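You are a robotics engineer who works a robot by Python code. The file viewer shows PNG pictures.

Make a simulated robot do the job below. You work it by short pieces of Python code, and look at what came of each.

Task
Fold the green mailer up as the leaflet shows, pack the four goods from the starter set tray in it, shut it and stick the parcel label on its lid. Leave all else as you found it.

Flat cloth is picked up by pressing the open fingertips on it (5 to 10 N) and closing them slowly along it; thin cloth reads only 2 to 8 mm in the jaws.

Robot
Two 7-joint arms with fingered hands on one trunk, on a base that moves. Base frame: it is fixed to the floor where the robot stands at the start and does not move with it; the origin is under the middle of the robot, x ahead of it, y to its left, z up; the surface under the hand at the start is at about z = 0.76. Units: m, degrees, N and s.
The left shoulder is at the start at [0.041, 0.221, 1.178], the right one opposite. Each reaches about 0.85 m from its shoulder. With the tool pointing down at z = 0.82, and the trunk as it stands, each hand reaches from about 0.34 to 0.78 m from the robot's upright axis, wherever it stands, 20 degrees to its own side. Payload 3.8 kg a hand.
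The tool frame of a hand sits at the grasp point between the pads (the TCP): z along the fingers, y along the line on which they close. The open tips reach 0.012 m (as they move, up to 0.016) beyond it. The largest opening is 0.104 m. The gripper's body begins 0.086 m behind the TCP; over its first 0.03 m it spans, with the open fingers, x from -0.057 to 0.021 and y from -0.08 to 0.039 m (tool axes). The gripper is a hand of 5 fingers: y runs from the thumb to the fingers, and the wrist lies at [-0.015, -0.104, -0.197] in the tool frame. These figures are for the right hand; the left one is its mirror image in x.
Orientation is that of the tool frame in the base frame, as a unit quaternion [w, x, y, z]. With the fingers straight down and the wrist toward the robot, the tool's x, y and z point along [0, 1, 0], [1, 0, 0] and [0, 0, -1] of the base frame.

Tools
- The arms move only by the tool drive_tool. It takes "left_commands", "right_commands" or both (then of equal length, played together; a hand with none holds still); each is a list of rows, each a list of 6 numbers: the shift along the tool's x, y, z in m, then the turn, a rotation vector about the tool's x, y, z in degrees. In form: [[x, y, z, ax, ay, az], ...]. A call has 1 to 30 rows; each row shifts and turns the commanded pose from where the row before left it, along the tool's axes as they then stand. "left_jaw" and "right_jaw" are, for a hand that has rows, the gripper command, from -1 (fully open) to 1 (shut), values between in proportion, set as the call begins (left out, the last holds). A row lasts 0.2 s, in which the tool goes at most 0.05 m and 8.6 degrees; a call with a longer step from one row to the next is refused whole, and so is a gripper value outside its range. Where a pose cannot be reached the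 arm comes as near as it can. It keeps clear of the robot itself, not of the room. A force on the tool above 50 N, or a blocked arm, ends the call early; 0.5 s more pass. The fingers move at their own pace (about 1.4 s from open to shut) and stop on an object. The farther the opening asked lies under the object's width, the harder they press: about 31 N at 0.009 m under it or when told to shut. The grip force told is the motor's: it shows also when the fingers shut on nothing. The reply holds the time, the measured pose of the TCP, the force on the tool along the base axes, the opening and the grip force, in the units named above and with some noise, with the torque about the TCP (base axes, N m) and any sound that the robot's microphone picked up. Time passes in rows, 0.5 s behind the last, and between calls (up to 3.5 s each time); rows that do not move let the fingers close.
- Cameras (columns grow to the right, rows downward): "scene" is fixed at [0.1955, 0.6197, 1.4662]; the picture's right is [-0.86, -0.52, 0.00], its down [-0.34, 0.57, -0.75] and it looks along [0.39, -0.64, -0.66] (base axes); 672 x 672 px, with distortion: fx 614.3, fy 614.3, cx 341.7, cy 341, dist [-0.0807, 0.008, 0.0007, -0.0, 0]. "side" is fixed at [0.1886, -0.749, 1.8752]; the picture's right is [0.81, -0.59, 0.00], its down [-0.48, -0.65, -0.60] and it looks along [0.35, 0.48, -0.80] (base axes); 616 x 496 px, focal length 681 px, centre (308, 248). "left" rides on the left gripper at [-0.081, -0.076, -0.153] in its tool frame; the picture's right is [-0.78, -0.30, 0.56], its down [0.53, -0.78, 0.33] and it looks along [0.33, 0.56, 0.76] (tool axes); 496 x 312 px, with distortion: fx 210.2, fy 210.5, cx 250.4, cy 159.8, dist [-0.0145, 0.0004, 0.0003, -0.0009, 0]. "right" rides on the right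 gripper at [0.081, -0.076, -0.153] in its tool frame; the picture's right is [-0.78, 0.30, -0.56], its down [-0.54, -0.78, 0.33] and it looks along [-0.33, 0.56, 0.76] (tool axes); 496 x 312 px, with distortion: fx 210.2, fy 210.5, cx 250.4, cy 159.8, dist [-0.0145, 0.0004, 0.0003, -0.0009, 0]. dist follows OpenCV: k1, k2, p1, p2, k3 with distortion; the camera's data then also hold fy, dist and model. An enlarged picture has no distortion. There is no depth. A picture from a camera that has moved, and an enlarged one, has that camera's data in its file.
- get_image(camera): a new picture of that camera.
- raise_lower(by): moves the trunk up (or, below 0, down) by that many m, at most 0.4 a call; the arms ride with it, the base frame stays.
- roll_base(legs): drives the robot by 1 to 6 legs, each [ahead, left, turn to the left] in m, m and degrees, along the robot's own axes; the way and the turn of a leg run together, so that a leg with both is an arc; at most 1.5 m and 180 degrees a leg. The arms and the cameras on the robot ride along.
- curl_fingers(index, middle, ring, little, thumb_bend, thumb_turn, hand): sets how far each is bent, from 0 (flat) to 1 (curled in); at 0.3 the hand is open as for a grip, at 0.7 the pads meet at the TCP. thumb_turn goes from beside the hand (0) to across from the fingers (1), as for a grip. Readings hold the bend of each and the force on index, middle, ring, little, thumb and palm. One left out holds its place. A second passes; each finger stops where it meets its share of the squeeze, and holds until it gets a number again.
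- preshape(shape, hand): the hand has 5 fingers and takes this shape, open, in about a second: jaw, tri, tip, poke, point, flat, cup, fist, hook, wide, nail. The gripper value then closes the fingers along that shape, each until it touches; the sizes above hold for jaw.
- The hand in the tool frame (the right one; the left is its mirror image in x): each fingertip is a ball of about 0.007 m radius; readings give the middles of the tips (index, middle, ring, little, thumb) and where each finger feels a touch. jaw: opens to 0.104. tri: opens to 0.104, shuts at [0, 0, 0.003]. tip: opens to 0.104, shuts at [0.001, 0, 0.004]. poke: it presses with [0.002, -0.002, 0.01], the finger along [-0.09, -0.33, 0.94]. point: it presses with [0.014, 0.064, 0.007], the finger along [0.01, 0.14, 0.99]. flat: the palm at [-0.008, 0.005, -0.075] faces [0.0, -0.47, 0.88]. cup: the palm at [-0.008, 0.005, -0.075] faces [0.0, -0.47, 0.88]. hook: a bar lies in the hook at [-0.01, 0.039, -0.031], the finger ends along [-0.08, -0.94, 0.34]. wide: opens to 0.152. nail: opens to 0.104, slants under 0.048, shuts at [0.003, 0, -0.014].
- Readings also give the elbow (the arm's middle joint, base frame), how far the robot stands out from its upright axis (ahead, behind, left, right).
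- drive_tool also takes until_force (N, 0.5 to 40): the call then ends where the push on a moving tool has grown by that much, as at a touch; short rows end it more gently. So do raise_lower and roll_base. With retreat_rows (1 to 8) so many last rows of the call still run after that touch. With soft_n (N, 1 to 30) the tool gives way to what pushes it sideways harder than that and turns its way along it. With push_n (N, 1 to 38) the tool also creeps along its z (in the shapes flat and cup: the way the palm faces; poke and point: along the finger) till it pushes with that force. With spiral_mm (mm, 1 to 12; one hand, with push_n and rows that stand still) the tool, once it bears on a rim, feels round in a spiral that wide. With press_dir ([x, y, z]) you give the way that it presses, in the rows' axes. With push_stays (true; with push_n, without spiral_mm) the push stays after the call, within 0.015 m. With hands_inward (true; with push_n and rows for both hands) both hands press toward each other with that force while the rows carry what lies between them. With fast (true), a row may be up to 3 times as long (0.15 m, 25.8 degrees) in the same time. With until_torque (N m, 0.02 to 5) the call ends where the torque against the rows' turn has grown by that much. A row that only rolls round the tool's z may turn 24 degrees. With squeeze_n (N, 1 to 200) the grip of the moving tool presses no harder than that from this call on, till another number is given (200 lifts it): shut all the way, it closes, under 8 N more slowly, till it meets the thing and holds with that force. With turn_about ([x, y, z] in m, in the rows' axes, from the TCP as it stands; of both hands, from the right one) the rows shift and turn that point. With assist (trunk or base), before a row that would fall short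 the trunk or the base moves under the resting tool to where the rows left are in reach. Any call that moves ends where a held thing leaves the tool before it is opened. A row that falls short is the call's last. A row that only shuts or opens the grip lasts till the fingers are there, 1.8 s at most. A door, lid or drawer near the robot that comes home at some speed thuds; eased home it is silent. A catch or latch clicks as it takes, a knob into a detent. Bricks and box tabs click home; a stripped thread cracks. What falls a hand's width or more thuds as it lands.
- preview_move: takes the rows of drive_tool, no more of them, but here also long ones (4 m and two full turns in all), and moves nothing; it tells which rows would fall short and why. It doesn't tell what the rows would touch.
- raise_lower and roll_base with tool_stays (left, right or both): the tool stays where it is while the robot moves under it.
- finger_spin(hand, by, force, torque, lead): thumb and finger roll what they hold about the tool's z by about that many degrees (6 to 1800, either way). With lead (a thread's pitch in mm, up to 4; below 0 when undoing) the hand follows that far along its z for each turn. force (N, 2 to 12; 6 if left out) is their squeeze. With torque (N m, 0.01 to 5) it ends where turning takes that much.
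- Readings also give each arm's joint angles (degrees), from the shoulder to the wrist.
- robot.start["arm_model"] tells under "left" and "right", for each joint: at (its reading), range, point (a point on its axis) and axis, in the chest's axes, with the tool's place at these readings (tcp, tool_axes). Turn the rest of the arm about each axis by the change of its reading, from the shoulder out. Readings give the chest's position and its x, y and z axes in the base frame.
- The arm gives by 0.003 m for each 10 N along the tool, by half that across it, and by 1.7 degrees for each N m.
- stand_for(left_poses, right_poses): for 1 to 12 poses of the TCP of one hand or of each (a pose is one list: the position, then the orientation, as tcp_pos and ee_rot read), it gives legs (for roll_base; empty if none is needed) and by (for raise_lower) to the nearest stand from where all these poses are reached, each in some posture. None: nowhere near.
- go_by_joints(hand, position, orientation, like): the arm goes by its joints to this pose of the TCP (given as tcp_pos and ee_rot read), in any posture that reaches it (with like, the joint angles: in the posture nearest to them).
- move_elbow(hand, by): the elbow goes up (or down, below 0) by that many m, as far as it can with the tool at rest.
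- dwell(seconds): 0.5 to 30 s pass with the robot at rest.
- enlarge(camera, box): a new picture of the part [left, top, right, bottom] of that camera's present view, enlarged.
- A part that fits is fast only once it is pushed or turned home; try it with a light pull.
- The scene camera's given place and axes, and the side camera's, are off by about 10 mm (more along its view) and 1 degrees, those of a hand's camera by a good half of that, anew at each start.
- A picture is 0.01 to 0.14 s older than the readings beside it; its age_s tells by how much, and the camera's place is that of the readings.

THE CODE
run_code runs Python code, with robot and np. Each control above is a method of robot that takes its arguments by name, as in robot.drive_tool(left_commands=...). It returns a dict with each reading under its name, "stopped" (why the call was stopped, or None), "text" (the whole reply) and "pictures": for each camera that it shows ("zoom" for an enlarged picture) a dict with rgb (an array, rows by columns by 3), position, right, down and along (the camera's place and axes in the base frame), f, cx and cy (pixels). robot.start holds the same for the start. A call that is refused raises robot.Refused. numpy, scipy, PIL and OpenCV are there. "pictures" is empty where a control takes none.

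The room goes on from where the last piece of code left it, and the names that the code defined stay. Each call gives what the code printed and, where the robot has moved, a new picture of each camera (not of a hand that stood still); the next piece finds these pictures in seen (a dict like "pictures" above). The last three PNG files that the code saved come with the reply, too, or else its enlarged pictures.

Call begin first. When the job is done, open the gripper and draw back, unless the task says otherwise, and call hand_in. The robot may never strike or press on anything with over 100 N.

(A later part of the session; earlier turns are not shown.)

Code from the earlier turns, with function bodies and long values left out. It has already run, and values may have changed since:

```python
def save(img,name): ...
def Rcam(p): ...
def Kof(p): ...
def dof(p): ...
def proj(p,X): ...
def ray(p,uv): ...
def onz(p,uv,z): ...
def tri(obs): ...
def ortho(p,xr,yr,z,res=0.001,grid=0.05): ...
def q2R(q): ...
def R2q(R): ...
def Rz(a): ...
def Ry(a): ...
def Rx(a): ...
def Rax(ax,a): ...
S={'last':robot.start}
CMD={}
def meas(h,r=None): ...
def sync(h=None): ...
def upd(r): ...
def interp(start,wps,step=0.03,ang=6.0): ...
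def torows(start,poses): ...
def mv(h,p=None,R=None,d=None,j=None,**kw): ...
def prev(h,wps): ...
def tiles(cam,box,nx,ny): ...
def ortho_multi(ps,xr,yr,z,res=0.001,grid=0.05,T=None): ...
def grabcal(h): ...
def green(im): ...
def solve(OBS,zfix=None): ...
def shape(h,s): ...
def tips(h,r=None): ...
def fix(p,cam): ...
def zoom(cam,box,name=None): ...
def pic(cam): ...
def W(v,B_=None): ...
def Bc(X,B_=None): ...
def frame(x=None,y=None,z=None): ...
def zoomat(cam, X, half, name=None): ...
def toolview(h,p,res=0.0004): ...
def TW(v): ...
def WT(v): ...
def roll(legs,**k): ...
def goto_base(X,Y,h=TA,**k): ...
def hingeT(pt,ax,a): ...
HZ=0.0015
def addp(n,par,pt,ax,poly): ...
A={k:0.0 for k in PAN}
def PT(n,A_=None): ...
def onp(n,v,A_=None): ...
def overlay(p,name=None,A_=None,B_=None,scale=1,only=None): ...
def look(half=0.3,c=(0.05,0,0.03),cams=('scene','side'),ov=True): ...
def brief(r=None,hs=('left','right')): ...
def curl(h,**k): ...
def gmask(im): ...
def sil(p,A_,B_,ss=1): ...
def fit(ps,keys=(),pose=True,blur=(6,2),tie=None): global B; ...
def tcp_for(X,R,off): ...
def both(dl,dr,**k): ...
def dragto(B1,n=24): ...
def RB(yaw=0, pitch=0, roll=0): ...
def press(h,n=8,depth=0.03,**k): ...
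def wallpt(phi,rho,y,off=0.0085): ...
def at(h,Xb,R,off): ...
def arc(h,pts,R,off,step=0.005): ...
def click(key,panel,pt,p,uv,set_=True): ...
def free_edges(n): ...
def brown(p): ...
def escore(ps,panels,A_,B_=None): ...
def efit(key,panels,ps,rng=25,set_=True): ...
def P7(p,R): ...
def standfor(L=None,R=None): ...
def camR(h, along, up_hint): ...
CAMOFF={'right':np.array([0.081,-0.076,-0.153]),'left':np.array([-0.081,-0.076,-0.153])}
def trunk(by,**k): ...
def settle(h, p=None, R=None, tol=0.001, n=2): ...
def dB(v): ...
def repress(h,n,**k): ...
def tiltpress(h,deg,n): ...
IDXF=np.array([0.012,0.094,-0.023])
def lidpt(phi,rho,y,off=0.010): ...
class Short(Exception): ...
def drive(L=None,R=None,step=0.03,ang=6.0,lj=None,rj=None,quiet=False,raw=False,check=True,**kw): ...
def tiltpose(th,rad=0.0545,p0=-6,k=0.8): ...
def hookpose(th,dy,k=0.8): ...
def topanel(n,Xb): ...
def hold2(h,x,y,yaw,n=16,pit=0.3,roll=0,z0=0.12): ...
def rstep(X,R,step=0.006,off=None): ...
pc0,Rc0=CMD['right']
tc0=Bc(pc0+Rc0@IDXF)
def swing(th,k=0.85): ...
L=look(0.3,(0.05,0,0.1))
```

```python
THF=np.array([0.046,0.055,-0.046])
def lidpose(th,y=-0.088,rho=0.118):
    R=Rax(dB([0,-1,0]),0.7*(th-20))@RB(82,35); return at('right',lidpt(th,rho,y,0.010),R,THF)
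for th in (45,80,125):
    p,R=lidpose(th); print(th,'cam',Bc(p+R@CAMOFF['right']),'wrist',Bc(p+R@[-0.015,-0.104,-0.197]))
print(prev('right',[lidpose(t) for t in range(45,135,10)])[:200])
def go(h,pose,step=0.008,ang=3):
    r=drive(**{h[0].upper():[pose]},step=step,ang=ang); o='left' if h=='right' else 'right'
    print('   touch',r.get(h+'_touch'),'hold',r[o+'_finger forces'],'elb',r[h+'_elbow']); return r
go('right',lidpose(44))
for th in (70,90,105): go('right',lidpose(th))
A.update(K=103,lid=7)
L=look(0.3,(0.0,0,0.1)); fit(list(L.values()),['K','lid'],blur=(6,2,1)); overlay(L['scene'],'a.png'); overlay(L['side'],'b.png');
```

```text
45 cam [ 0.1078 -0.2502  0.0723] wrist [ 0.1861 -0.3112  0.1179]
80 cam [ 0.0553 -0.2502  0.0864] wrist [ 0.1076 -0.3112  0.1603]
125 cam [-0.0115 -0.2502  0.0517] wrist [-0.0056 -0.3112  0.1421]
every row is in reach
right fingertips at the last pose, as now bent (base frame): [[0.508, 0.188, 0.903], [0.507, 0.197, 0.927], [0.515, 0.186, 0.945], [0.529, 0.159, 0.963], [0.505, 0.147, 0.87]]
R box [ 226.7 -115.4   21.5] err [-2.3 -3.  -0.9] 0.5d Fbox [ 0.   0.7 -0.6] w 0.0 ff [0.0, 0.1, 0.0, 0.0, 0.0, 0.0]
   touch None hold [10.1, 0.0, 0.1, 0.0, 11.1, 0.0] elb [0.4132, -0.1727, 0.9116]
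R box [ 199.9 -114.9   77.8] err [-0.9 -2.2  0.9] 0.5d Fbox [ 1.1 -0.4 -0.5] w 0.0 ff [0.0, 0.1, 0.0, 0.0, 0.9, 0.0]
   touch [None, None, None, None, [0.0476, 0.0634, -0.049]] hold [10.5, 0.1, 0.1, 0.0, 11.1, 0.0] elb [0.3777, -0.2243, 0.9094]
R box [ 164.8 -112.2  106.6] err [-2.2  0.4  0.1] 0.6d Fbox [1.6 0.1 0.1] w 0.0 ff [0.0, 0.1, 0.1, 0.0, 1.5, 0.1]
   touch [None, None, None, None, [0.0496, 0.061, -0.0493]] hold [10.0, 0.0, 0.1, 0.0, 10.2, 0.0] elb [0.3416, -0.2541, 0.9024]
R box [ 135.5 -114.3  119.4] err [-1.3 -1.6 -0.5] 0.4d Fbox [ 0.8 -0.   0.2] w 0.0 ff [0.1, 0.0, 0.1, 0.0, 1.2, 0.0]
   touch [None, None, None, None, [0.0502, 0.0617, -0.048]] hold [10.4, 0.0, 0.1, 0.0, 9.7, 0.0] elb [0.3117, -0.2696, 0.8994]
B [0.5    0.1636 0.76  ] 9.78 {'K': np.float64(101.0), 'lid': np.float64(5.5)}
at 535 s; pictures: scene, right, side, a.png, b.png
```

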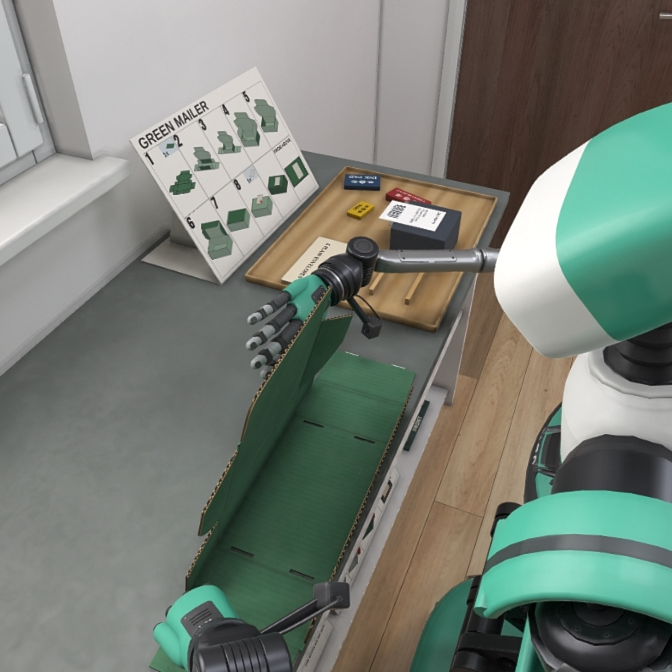

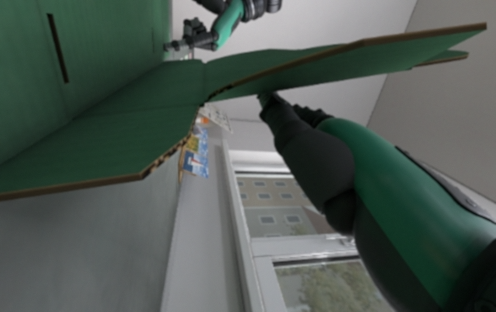

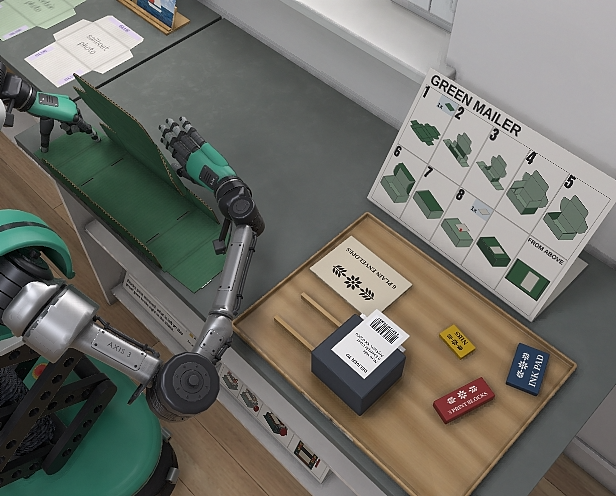

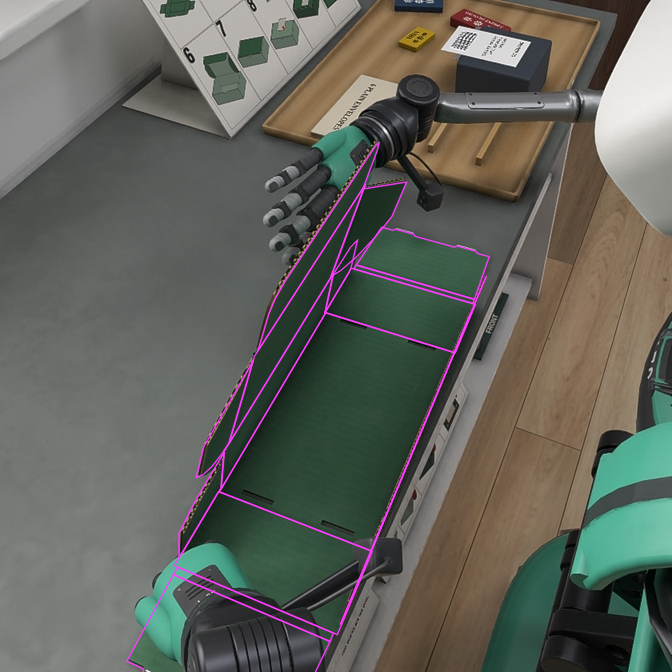

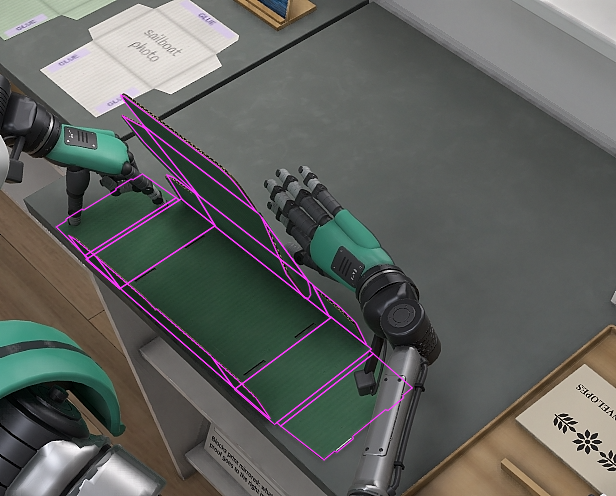

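```python
def measK(K,lid,show=True):
    A.update(K=K,lid=lid)
    L=look(0.3,(0.03,0,0.1)); fit(list(L.values()),['K','lid'],blur=(4,1.5))
    Ls=[zoomat(c,W([0.07,0,0.12]),0.2) for c in ('scene','side')]
    efit('K',['KeL','KeR'],Ls,rng=8); efit('lid',['tuck','DL','lid'],Ls,rng=8)
    overlay(Ls[0],'a.png'); overlay(Ls[1],'b.png')
go('right',lidpose(122)); measK(118,5)
go('right',lidpose(76),step=0.01); measK(86,0)
```

```text
R box [ 101.  -114.   124.4] err [-0.6 -1.3 -1.1] 0.2d Fbox [ 1.1  0.7 -0.3] w 0.0 ff [0.1, 0.0, 0.0, 0.1, 1.5, 0.0]
   touch [None, None, None, None, [0.0501, 0.0625, -0.0491]] hold [10.6, 0.0, 0.0, 0.0, 9.5, 0.1] elb [0.2656, -0.2754, 0.8702]
B [0.4998 0.1648 0.76  ] 9.15 {'K': np.float64(118.6), 'lid': np.float64(5.0)}
K = 122.1 per view [122.1 120.6] [0.1  0.04]
lid = 1.0 per view [1.  1.5] [0.38 0.17]
R box [ 188.2 -113.7   88.2] err [-3.4 -1.4  1.1] 0.3d Fbox [-1.5 -0.4  0.3] w 0.0 ff [0.0, 0.0, 0.1, 0.1, 0.1, 0.0]
   touch None hold [9.8, 0.0, 0.0, 0.0, 10.1, 0.0] elb [0.356, -0.2294, 0.8934]
B [0.5013 0.1621 0.76  ] 9.44 {'K': np.float64(93.0), 'lid': np.float64(0.2)}
K = 93.5 per view [94. 93.] [0.13 0.14]
lid = -0.8 per view [-0.8 -0.8] [0.43 0.25]
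at 545 s; pictures: scene, right, side, a.png, b.png
```

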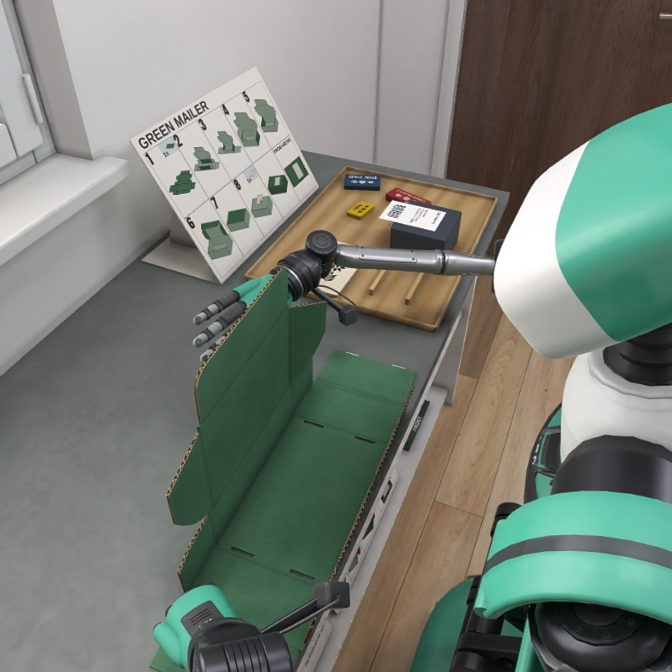

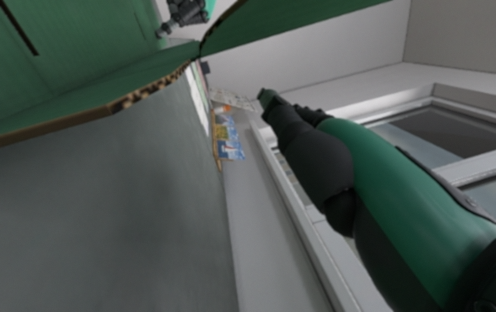

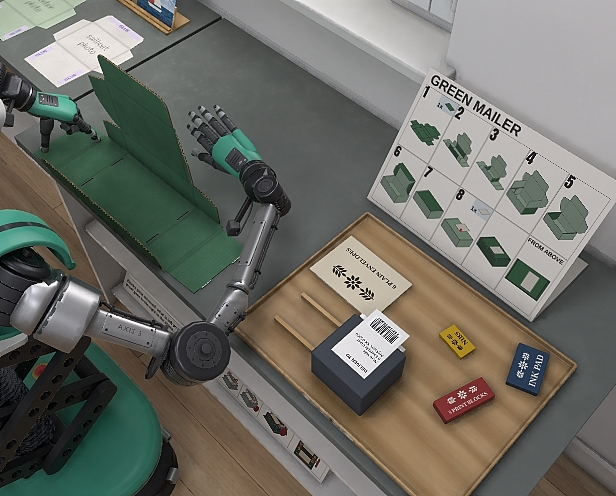

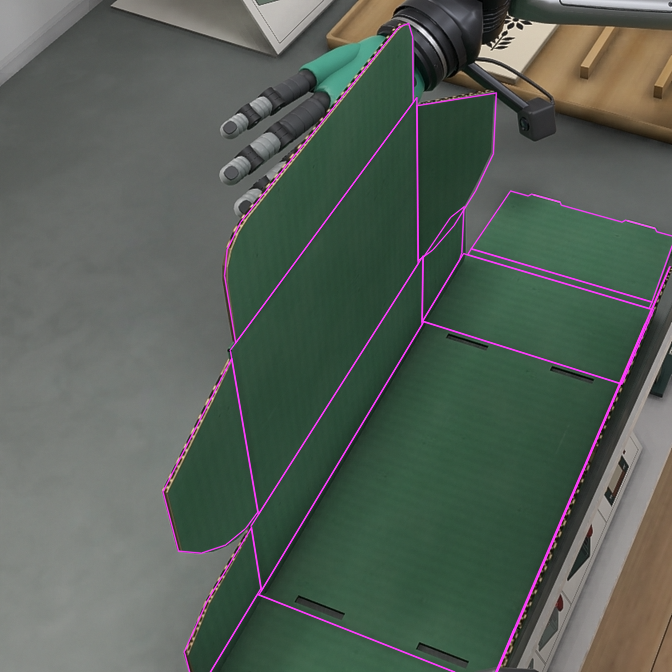

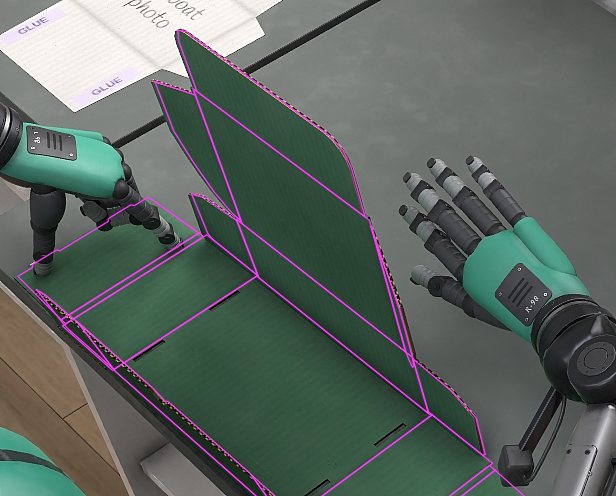

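```python
def handshake(a,side=-1):
    # side=-1: right hand from the right; a>0: hand trails toward the robot
    t=np.radians(a); return frame(y=dB([np.cos(t),side*np.sin(t),0]),z=dB([np.sin(t),-side*np.cos(t),0]))
p,R=CMD['right']
drive(R=[(p+dB([0.02,-0.17,0.06]),R)],quiet=True)
shape('right','jaw')
Ls=[zoomat(c,W([0.07,-0.12,0.16]),0.12) for c in ('scene','side')]; efit('DR',['DR'],Ls,rng=15)
Xp=onp('DR',[0.25,-0.116,HZ]); print(Xp)
a0=A['DR']
wps=[(W([0.04,-0.27,0.18]),handshake(15)),(W(Xp+0.085*np.array([-np.sin(np.radians(a0)),-np.cos(np.radians(a0)),0])),handshake(a0-5)),(W(Xp),handshake(a0-5)),(W(Xp),handshake(-45))]
print(prev('right',wps)[:300])
drive(R=wps[:2],rj=0.0); print(S['last']['right_elbow'])
```

```text
right jaw bend [0.3, 0.29, 0.25, 0.27, 0.32, 0.93] tips [[0.0063, 0.0599, 0.0019], [-0.0115, 0.0593, 0.0045], [-0.0279, 0.0659, -0.0012], [-0.0435, 0.0576, -0.0202], [0.0068, -0.0541, 0.0036]]
DR = 24.1 per view [22.6 24.1] [0.17 0.45]
[ 0.0635 -0.1152  0.1746]
every row is in reach
right fingertips at the last pose, as now bent (base frame): [[0.585, 0.176, 0.941], [0.584, 0.176, 0.924], [0.588, 0.175, 0.907], [0.599, 0.159, 0.893], [0.517, 0.079, 0.934]]
R box [  27.1 -195.1  173.9] err [-1.4 -2.5 -0.7] 0.1d Fbox [ 0.  -0.4  0.1] w 0.052 ff [0.0, 0.0, 0.0, 0.0, 0.1, 0.0]
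[0.1227, -0.3156, 0.9272]
at 556 s; pictures: scene, right, left, side, 674_zoom.png, 675_zoom.png
```

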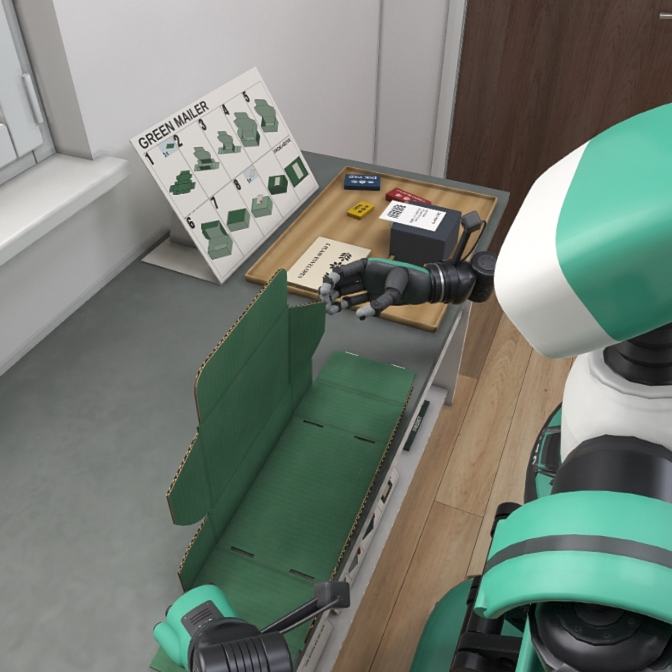

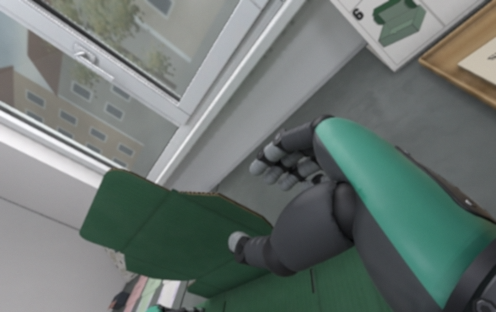

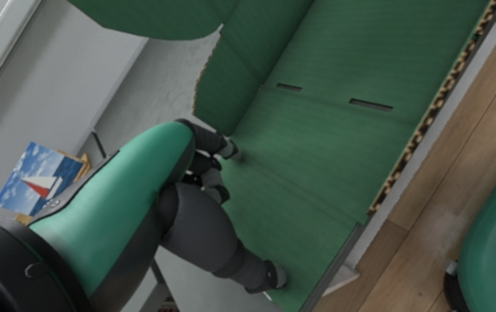

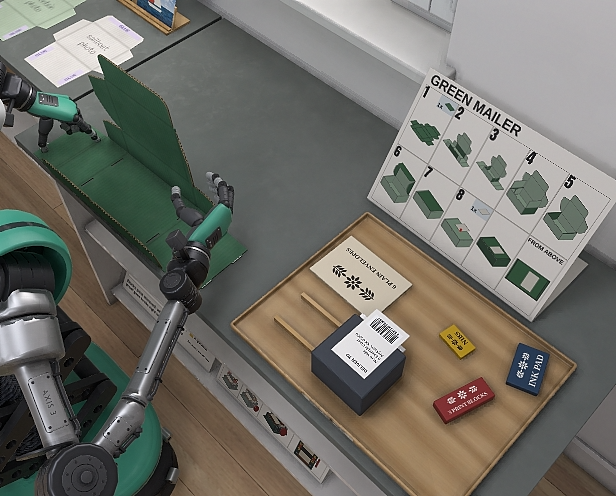

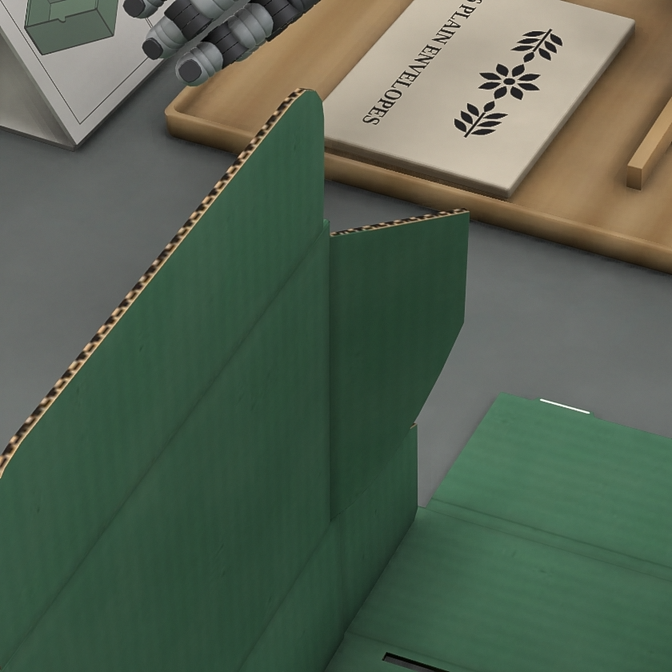

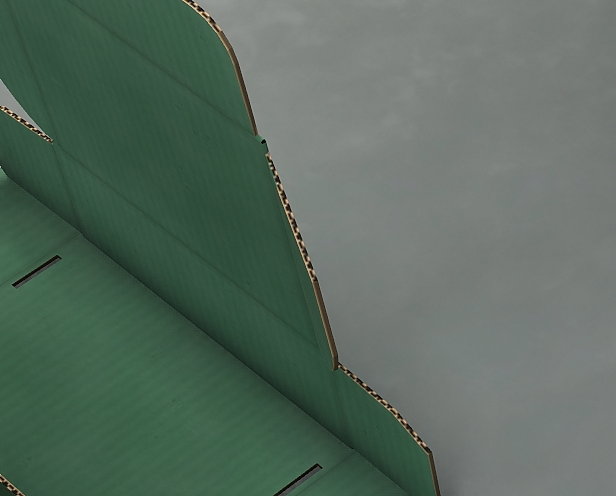

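```python
drive(R=[wps[2]],step=0.012)
r=mv('right',j=1,squeeze_n=8); r=upd(robot.dwell(seconds=1.5)); brief(hs=('right',))
def flappose(a):
    A_=dict(A); A_['DR']=min(a0,a+18); return (W(onp('DR',[0.25,-0.116,HZ],A_)),handshake(a))
for a in (0,-20,-40):
    go('right',flappose(a),ang=3)
A['DR']=-22
Ls=[zoomat(c,W([0.07,-0.12,0.16]),0.12) for c in ('scene','side')]; efit('DR',['DR'],Ls,rng=25); overlay(Ls[0],'a.png'); overlay(Ls[1],'b.png');
```

```text
R box [  60.8 -116.2  175. ] err [-2.5 -1.4  0.4] 0.2d Fbox [ 0.2 -0.   0.2] w 0.052 ff [0.0, 0.1, 0.1, 0.0, 0.0, 0.2]
R box [  61.2 -116.5  174.8] err [-2.  -1.7  0.2] 0.4d Fbox [ 0.5 -1.2  1.8] w 0.0002 ff [4.0, 0.8, 2.6, 1.8, 7.8, 0.0]
R box [  61.1 -116.6  174.8] err [-2.1 -1.8  0.2] 0.3d Fbox [ 1.1 -2.   2. ] w 0.0002 ff [4.8, 2.0, 2.4, 0.6, 8.0, 0.0]
R box [  60.7 -116.6  174.3] err [-3.5 -1.6 -0.3] 0.5d Fbox [ 0.  -0.4  3.3] w 0.0002 ff [4.3, 2.2, 3.1, 0.3, 8.8, 0.0]
   touch [[0.0063, -0.0021, 0.0046], [-0.0122, -0.001, 0.0052], [-0.0278, 0.0004, 0.002], [-0.0432, -0.0028, -0.011], [0.0008, -0.0059, 0.0021]] hold [10.8, 0.0, 0.1, 0.0, 9.7, 0.0] elb [0.2386, -0.3069, 0.9112]
R box [  64.2 -116.3  174.5] err [-3.2 -0.9 -0.3] 0.3d Fbox [0.5 0.1 2.6] w 0.0002 ff [3.7, 2.4, 2.3, 1.3, 8.7, 0.0]
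   touch [[0.0058, -0.0021, 0.0045], [-0.0108, -0.0008, 0.005], [-0.0282, 0.0002, 0.0012], [-0.0425, -0.002, -0.0109], [0.0014, -0.0064, 0.0019]] hold [10.9, 0.1, 0.1, 0.0, 9.7, 0.0] elb [0.2885, -0.2767, 0.8871]
R box [  67.7 -116.2  175.1] err [-2.7 -1.3  0.2] 0.4d Fbox [1.3 1.8 3. ] w 0.0002 ff [4.8, 3.2, 1.6, 0.3, 8.2, 0.0]
   touch [[0.0062, -0.0007, 0.0061], [-0.011, 0.0002, 0.0056], [-0.0277, 0.0001, 0.0003], None, [0.0021, -0.0046, 0.0018]] hold [11.2, 0.1, 0.0, 0.1, 9.2, 0.1] elb [0.3508, -0.2223, 0.8787]
DR = -15.0 per view [-45. -15.] [0.04 0.06]
at 572 s; pictures: scene, right, side, a.png, b.png
```

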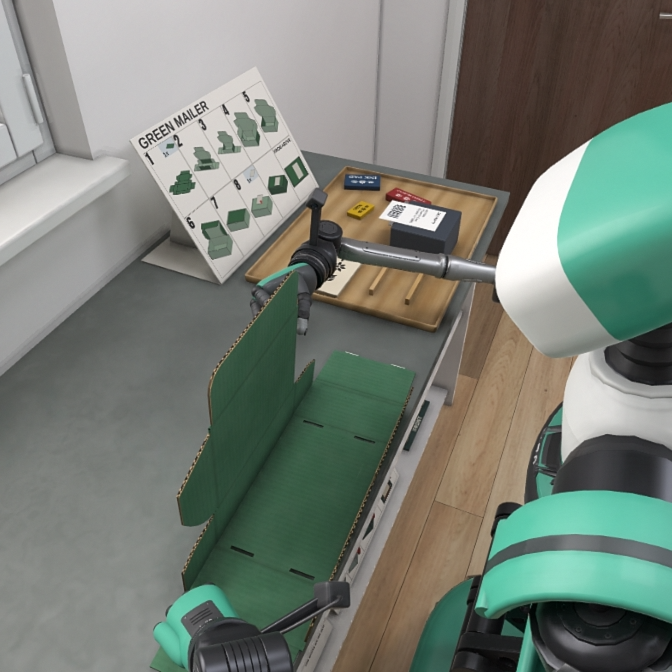

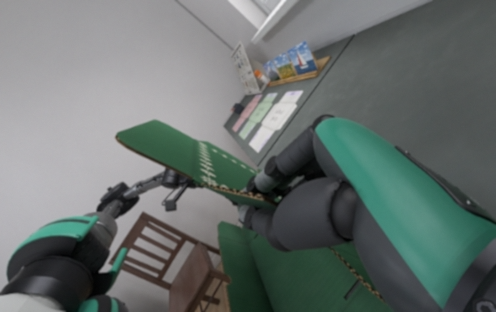

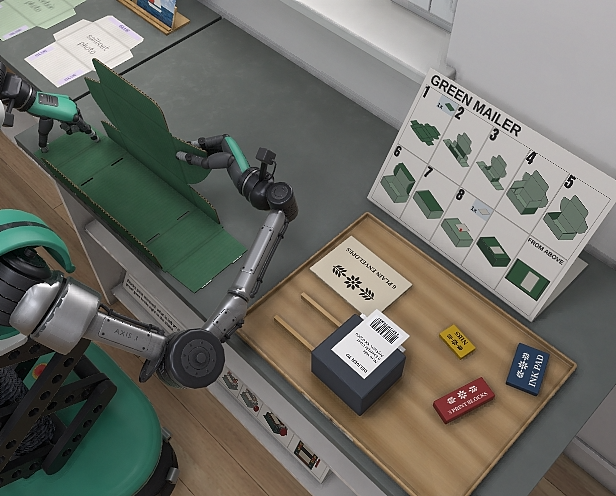

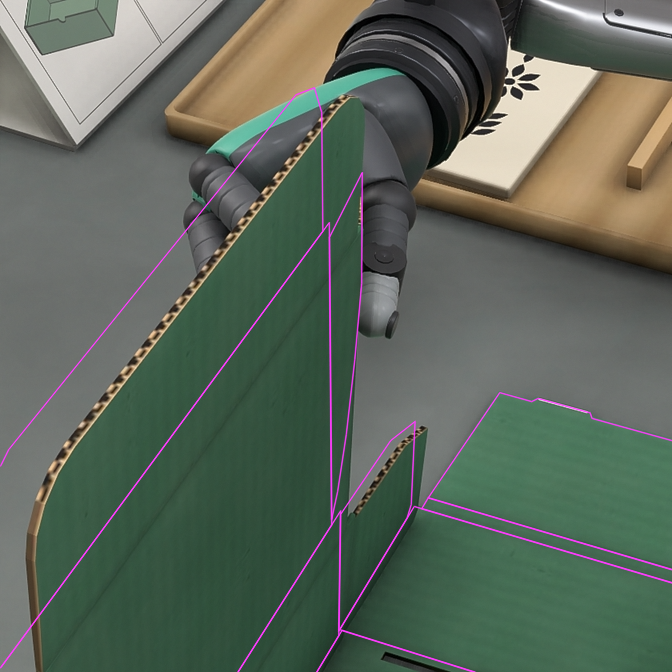

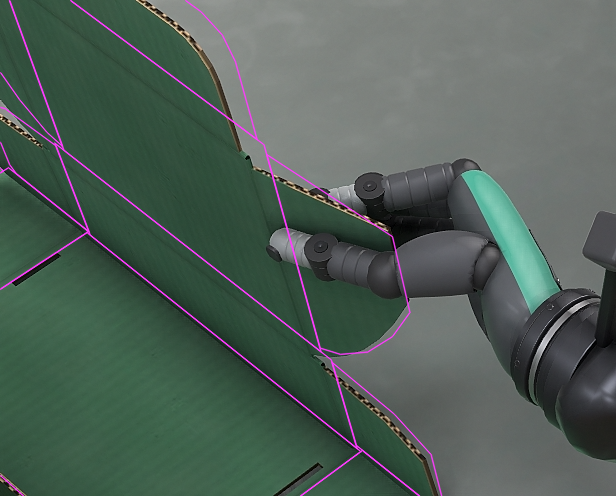

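```python
go('right',flappose(-47),ang=3)
go('right',flappose(-5),ang=5)
pc0,Rc0=CMD['right']
def backswing(th):
    h=W([0.0765,0,0.0015]); Q=Rax(dB([0,1,0]),th); return (h+Q@(pc0-h)+Q@[0,0,0.001],Q@Rc0)
print(prev('right',[backswing(t) for t in (12,24,36,42)])[:200])
r=drive(R=[backswing(t) for t in (6,12,18,24,30,36)],step=0.008,ang=3)
measK(62,-4)
r=drive(R=[backswing(t) for t in (30,24,18,12,8)],step=0.008,ang=3)
mv('right',j=0.1); upd(robot.dwell(seconds=0.8))
measK(89,0)
Ls=[zoomat(c,W([0.07,-0.12,0.16]),0.12) for c in ('scene','side')]; A['DR']=3; efit('DR',['DR'],Ls,rng=15); overlay(Ls[1],'c.png');
```

```text
R box [  68.8 -115.5  174.7] err [-2.6 -1.  -0.3] 0.5d Fbox [1.  1.8 3. ] w 0.0002 ff [5.5, 3.0, 1.6, 0.2, 8.7, 0.1]
   touch [[0.0049, -0.001, 0.0059], [-0.0108, -0.0001, 0.0055], [-0.0278, 0.0008, 0.0009], None, [0.0005, -0.0051, 0.0018]] hold [11.1, 0.0, 0.1, 0.1, 9.4, 0.0] elb [0.3711, -0.2044, 0.8813]
R box [  61.3 -118.6  174.9] err [-3.3 -3.4  0.3] 0.7d Fbox [0.3 1.1 0.6] w 0.0002 ff [4.0, 1.7, 1.2, 2.2, 8.2, 0.1]
   touch [[0.0058, -0.0019, 0.005], [-0.0111, -0.0013, 0.0039], [-0.0275, -0.0007, 0.0007], [-0.0429, 0.0013, -0.0122], [-0.0006, -0.005, 0.0033]] hold [11.2, 0.1, 0.1, 0.0, 9.9, 0.0] elb [0.2499, -0.3006, 0.9004]
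every row is in reach
right fingertips at the last pose, as now bent (base frame): [[0.677, 0.151, 0.901], [0.667, 0.148, 0.887], [0.658, 0.143, 0.874], [0.65, 0.13, 0.863], [0.664, 0.146, 0.906]]
R box [ 167.1 -116.8  149.3] err [-2.4 -1.4  0.2] 0.3d Fbox [-0.3  0.5  1. ] w 0.0002 ff [4.7, 1.5, 0.6, 1.6, 8.5, 0.1]
B [0.5024 0.1632 0.76  ] 9.26 {'K': np.float64(67.7), 'lid': np.float64(-10.6)}
K = 67.2 per view [67.2 64.2] [0.07 0.06]
lid = -10.6 per view [-10.6 -10.6] [0.11 0.05]
R box [  86.  -118.2  175.2] err [-2.6 -1.9 -0.4] 0.5d Fbox [ 0.5  0.3 -0.7] w 0.0002 ff [3.5, 2.0, 1.6, 1.6, 7.7, 0.0]
R box [  85.7 -118.5  175.4] err [-2.8 -2.3 -0.2] 0.5d Fbox [-0.1  0.3 -0.2] w 0.0473 ff [0.0, 0.0, 0.0, 0.0, 0.0, 0.1]
B [0.5007 0.163  0.76  ] 9.25 {'K': np.float64(83.6), 'lid': np.float64(-4.8)}
K = 82.6 per view [83.1 81.6] [0.11 0.05]
lid = -3.8 per view [-3.8 -3.8] [0.31 0.16]
DR = -9.5 per view [-10.5  -8.5] [0.1  0.17]
at 597 s; pictures: scene, right, side, a.png, b.png, c.png
```

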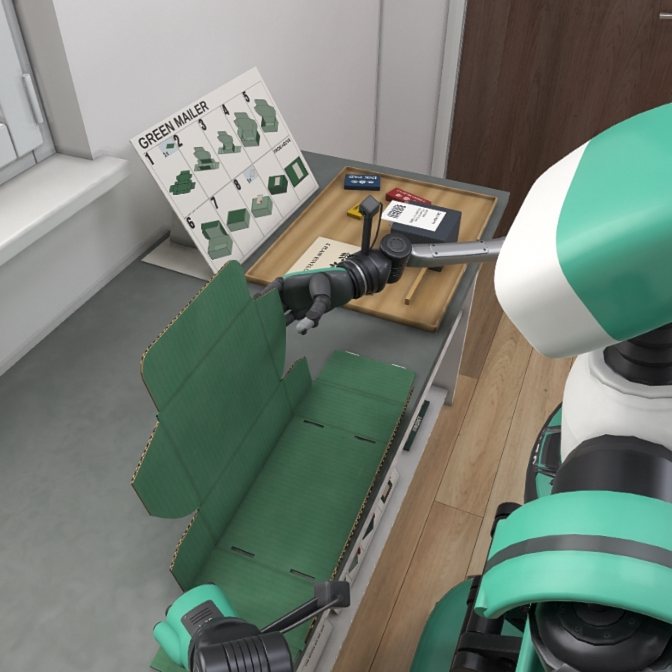

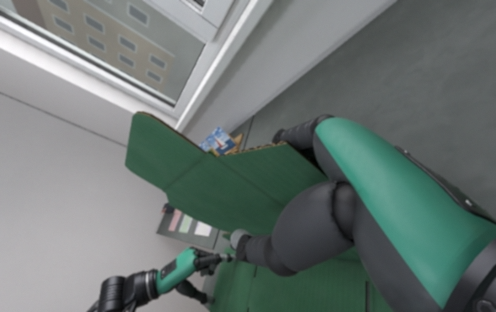

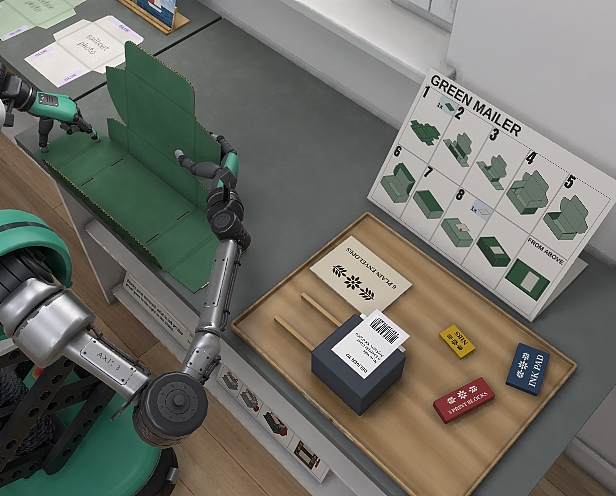

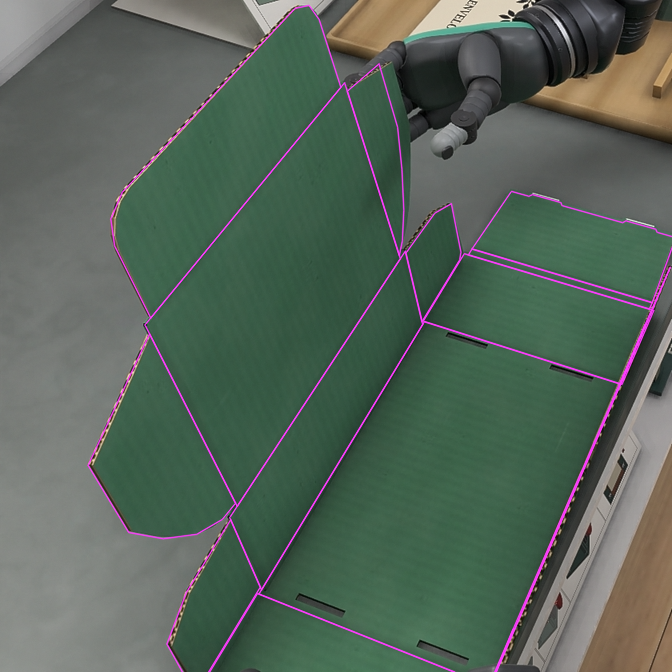

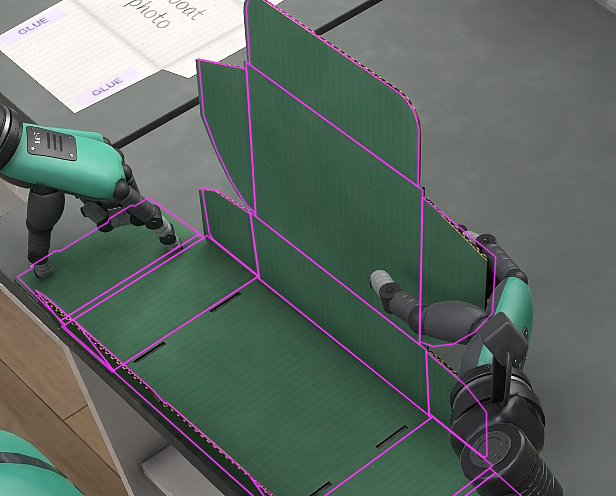

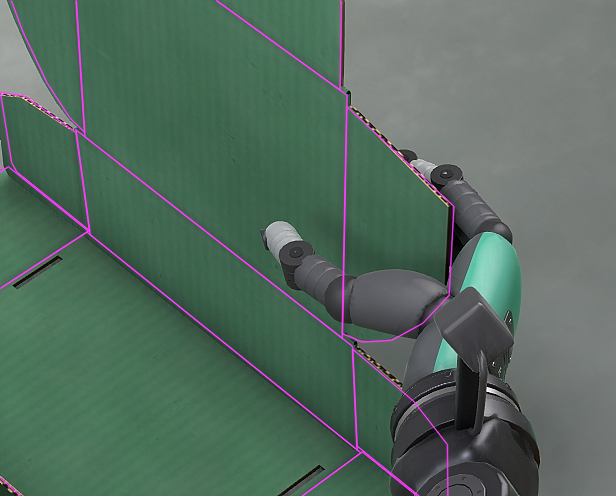

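```python
Kc=A['K']+A['lid']*0.57
Xq=onp('DR',[0.25,-0.113,HZ]); Q0=Rax(dB([0,1,0]),90-A['K']-A['lid'])
drive(R=[(W(Xq)+dB([0.002,0,0]),Q0@handshake(-8))],step=0.005)
r=mv('right',j=1,squeeze_n=8); r=upd(robot.dwell(seconds=1.8)); brief(hs=('right',))
pc0,Rc0=CMD['right']
def fswing(th):
    h=W([0.0765,0,0.0015]); Q=Rax(dB([0,-1,0]),th); return (h+Q@(pc0-h),Q@Rc0)
r=drive(R=[fswing(t) for t in (6,12,18,24,30,35)],step=0.008,ang=3); print(r['right_elbow'])
measK(114,3)
```

```text
R box [ 106.4 -114.3  172. ] err [-1.7 -1.6 -0.3] 0.4d Fbox [-0.3 -0.1 -0.1] w 0.0475 ff [0.0, 0.1, 0.0, 0.1, 0.0, 0.1]
R box [ 106.3 -114.3  171.7] err [-1.8 -1.7 -0.6] 0.4d Fbox [-0.4  0.5 -0.3] w 0.0016 ff [0.1, 1.5, 0.8, 1.3, 3.0, 0.0]
R box [ 106.4 -114.2  171.7] err [-1.7 -1.5 -0.6] 0.5d Fbox [ 0.6 -0.1  0.4] w 0.0015 ff [1.4, 3.3, 1.2, 1.7, 6.6, 0.0]
R box [   3.  -116.   157.2] err [-1.2 -3.3 -2.5] 0.5d Fbox [0.9 1.3 0.9] w 0.0016 ff [1.3, 3.7, 1.7, 1.1, 6.1, 0.0]
[0.1835, -0.2622, 0.8418]
B [0.4995 0.1627 0.76  ] 9.29 {'K': np.float64(115.3), 'lid': np.float64(1.2)}
K = 117.8 per view [117.8 117.3] [0.09 0.05]
lid = -1.3 per view [-1.3 -1.8] [0.41 0.18]
at 613 s; pictures: scene, right, side, a.png, b.png
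```

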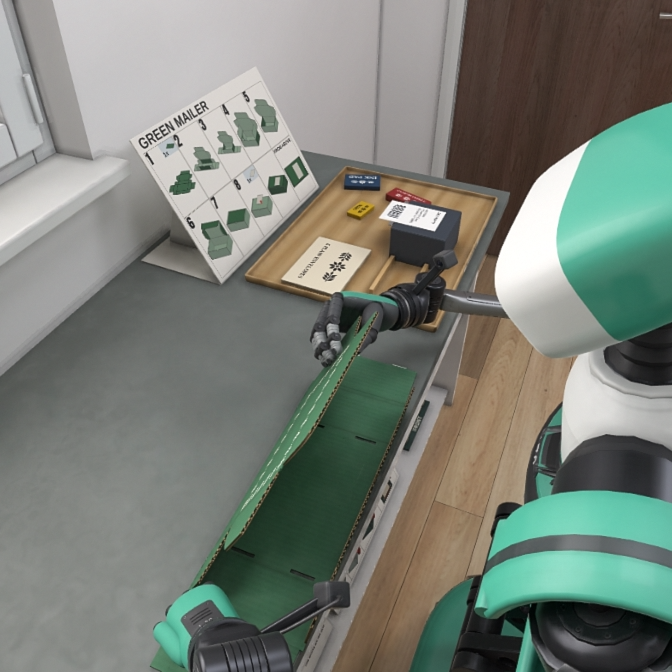

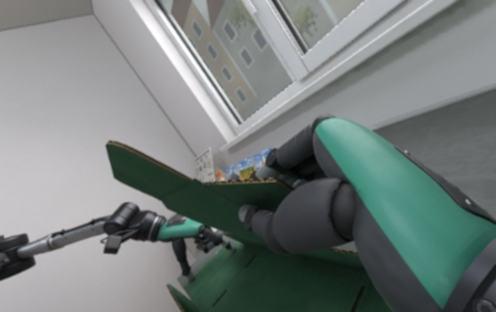

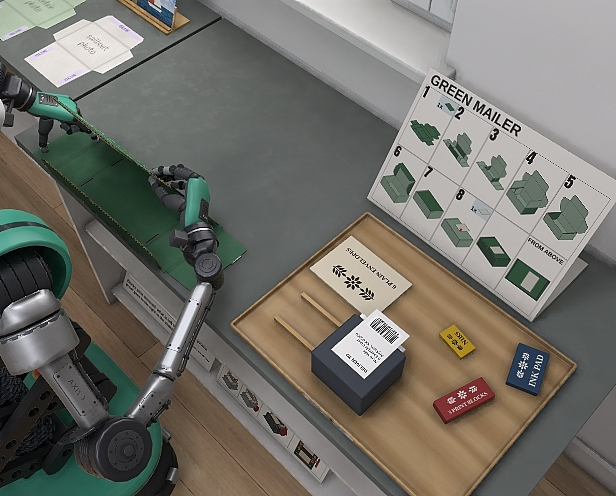

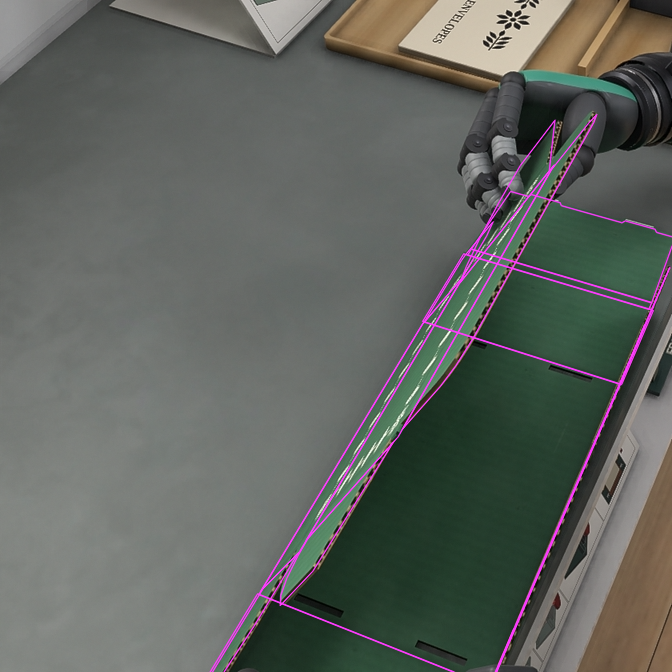

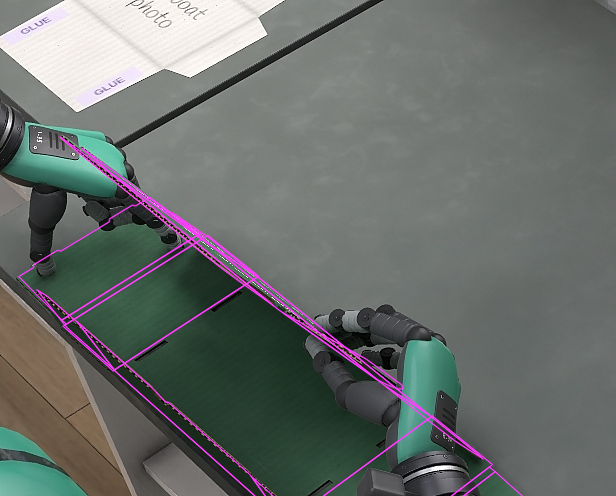

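```python
r=drive(R=[fswing(t) for t in (28,22,16,10,7)],step=0.008,ang=3)
mv('right',j=0.0,quiet=True); upd(robot.dwell(seconds=0.8))
p,R=CMD['right']; drive(R=[(p-0.10*R[:,2]+[0,0,0.01],R)],step=0.015)
measK(89,-3)
Ls=[zoomat(c,W([0.07,-0.12,0.16]),0.12) for c in ('scene','side')]; A['DR']=-8; efit('DR',['DR'],Ls,rng=15); overlay(Ls[1],'c.png');
```

```text
R box [  84.2 -113.8  174.7] err [-4.1 -1.8 -0.3] 0.4d Fbox [0.3 1.  0.6] w 0.0002 ff [1.3, 3.4, 0.8, 1.9, 6.6, 0.1]
R box [  99.7 -213.6  185.1] err [-2.2 -2.3  1.1] 0.3d Fbox [1.2 1.  0.1] w 0.0492 ff [0.1, 0.0, 0.0, 0.1, 0.0, 0.1]
B [0.5003 0.1615 0.76  ] 9.32 {'K': np.float64(91.4), 'lid': np.float64(-4.1)}
K = 90.9 per view [90.9 90.4] [0.18 0.14]
lid = -3.6 per view [-3.6 -3.6] [0.37 0.2 ]
DR = -8.0 per view [-8.5 -6. ] [0.17 0.21]
at 628 s; pictures: scene, right, side, a.png, b.png, c.png
```

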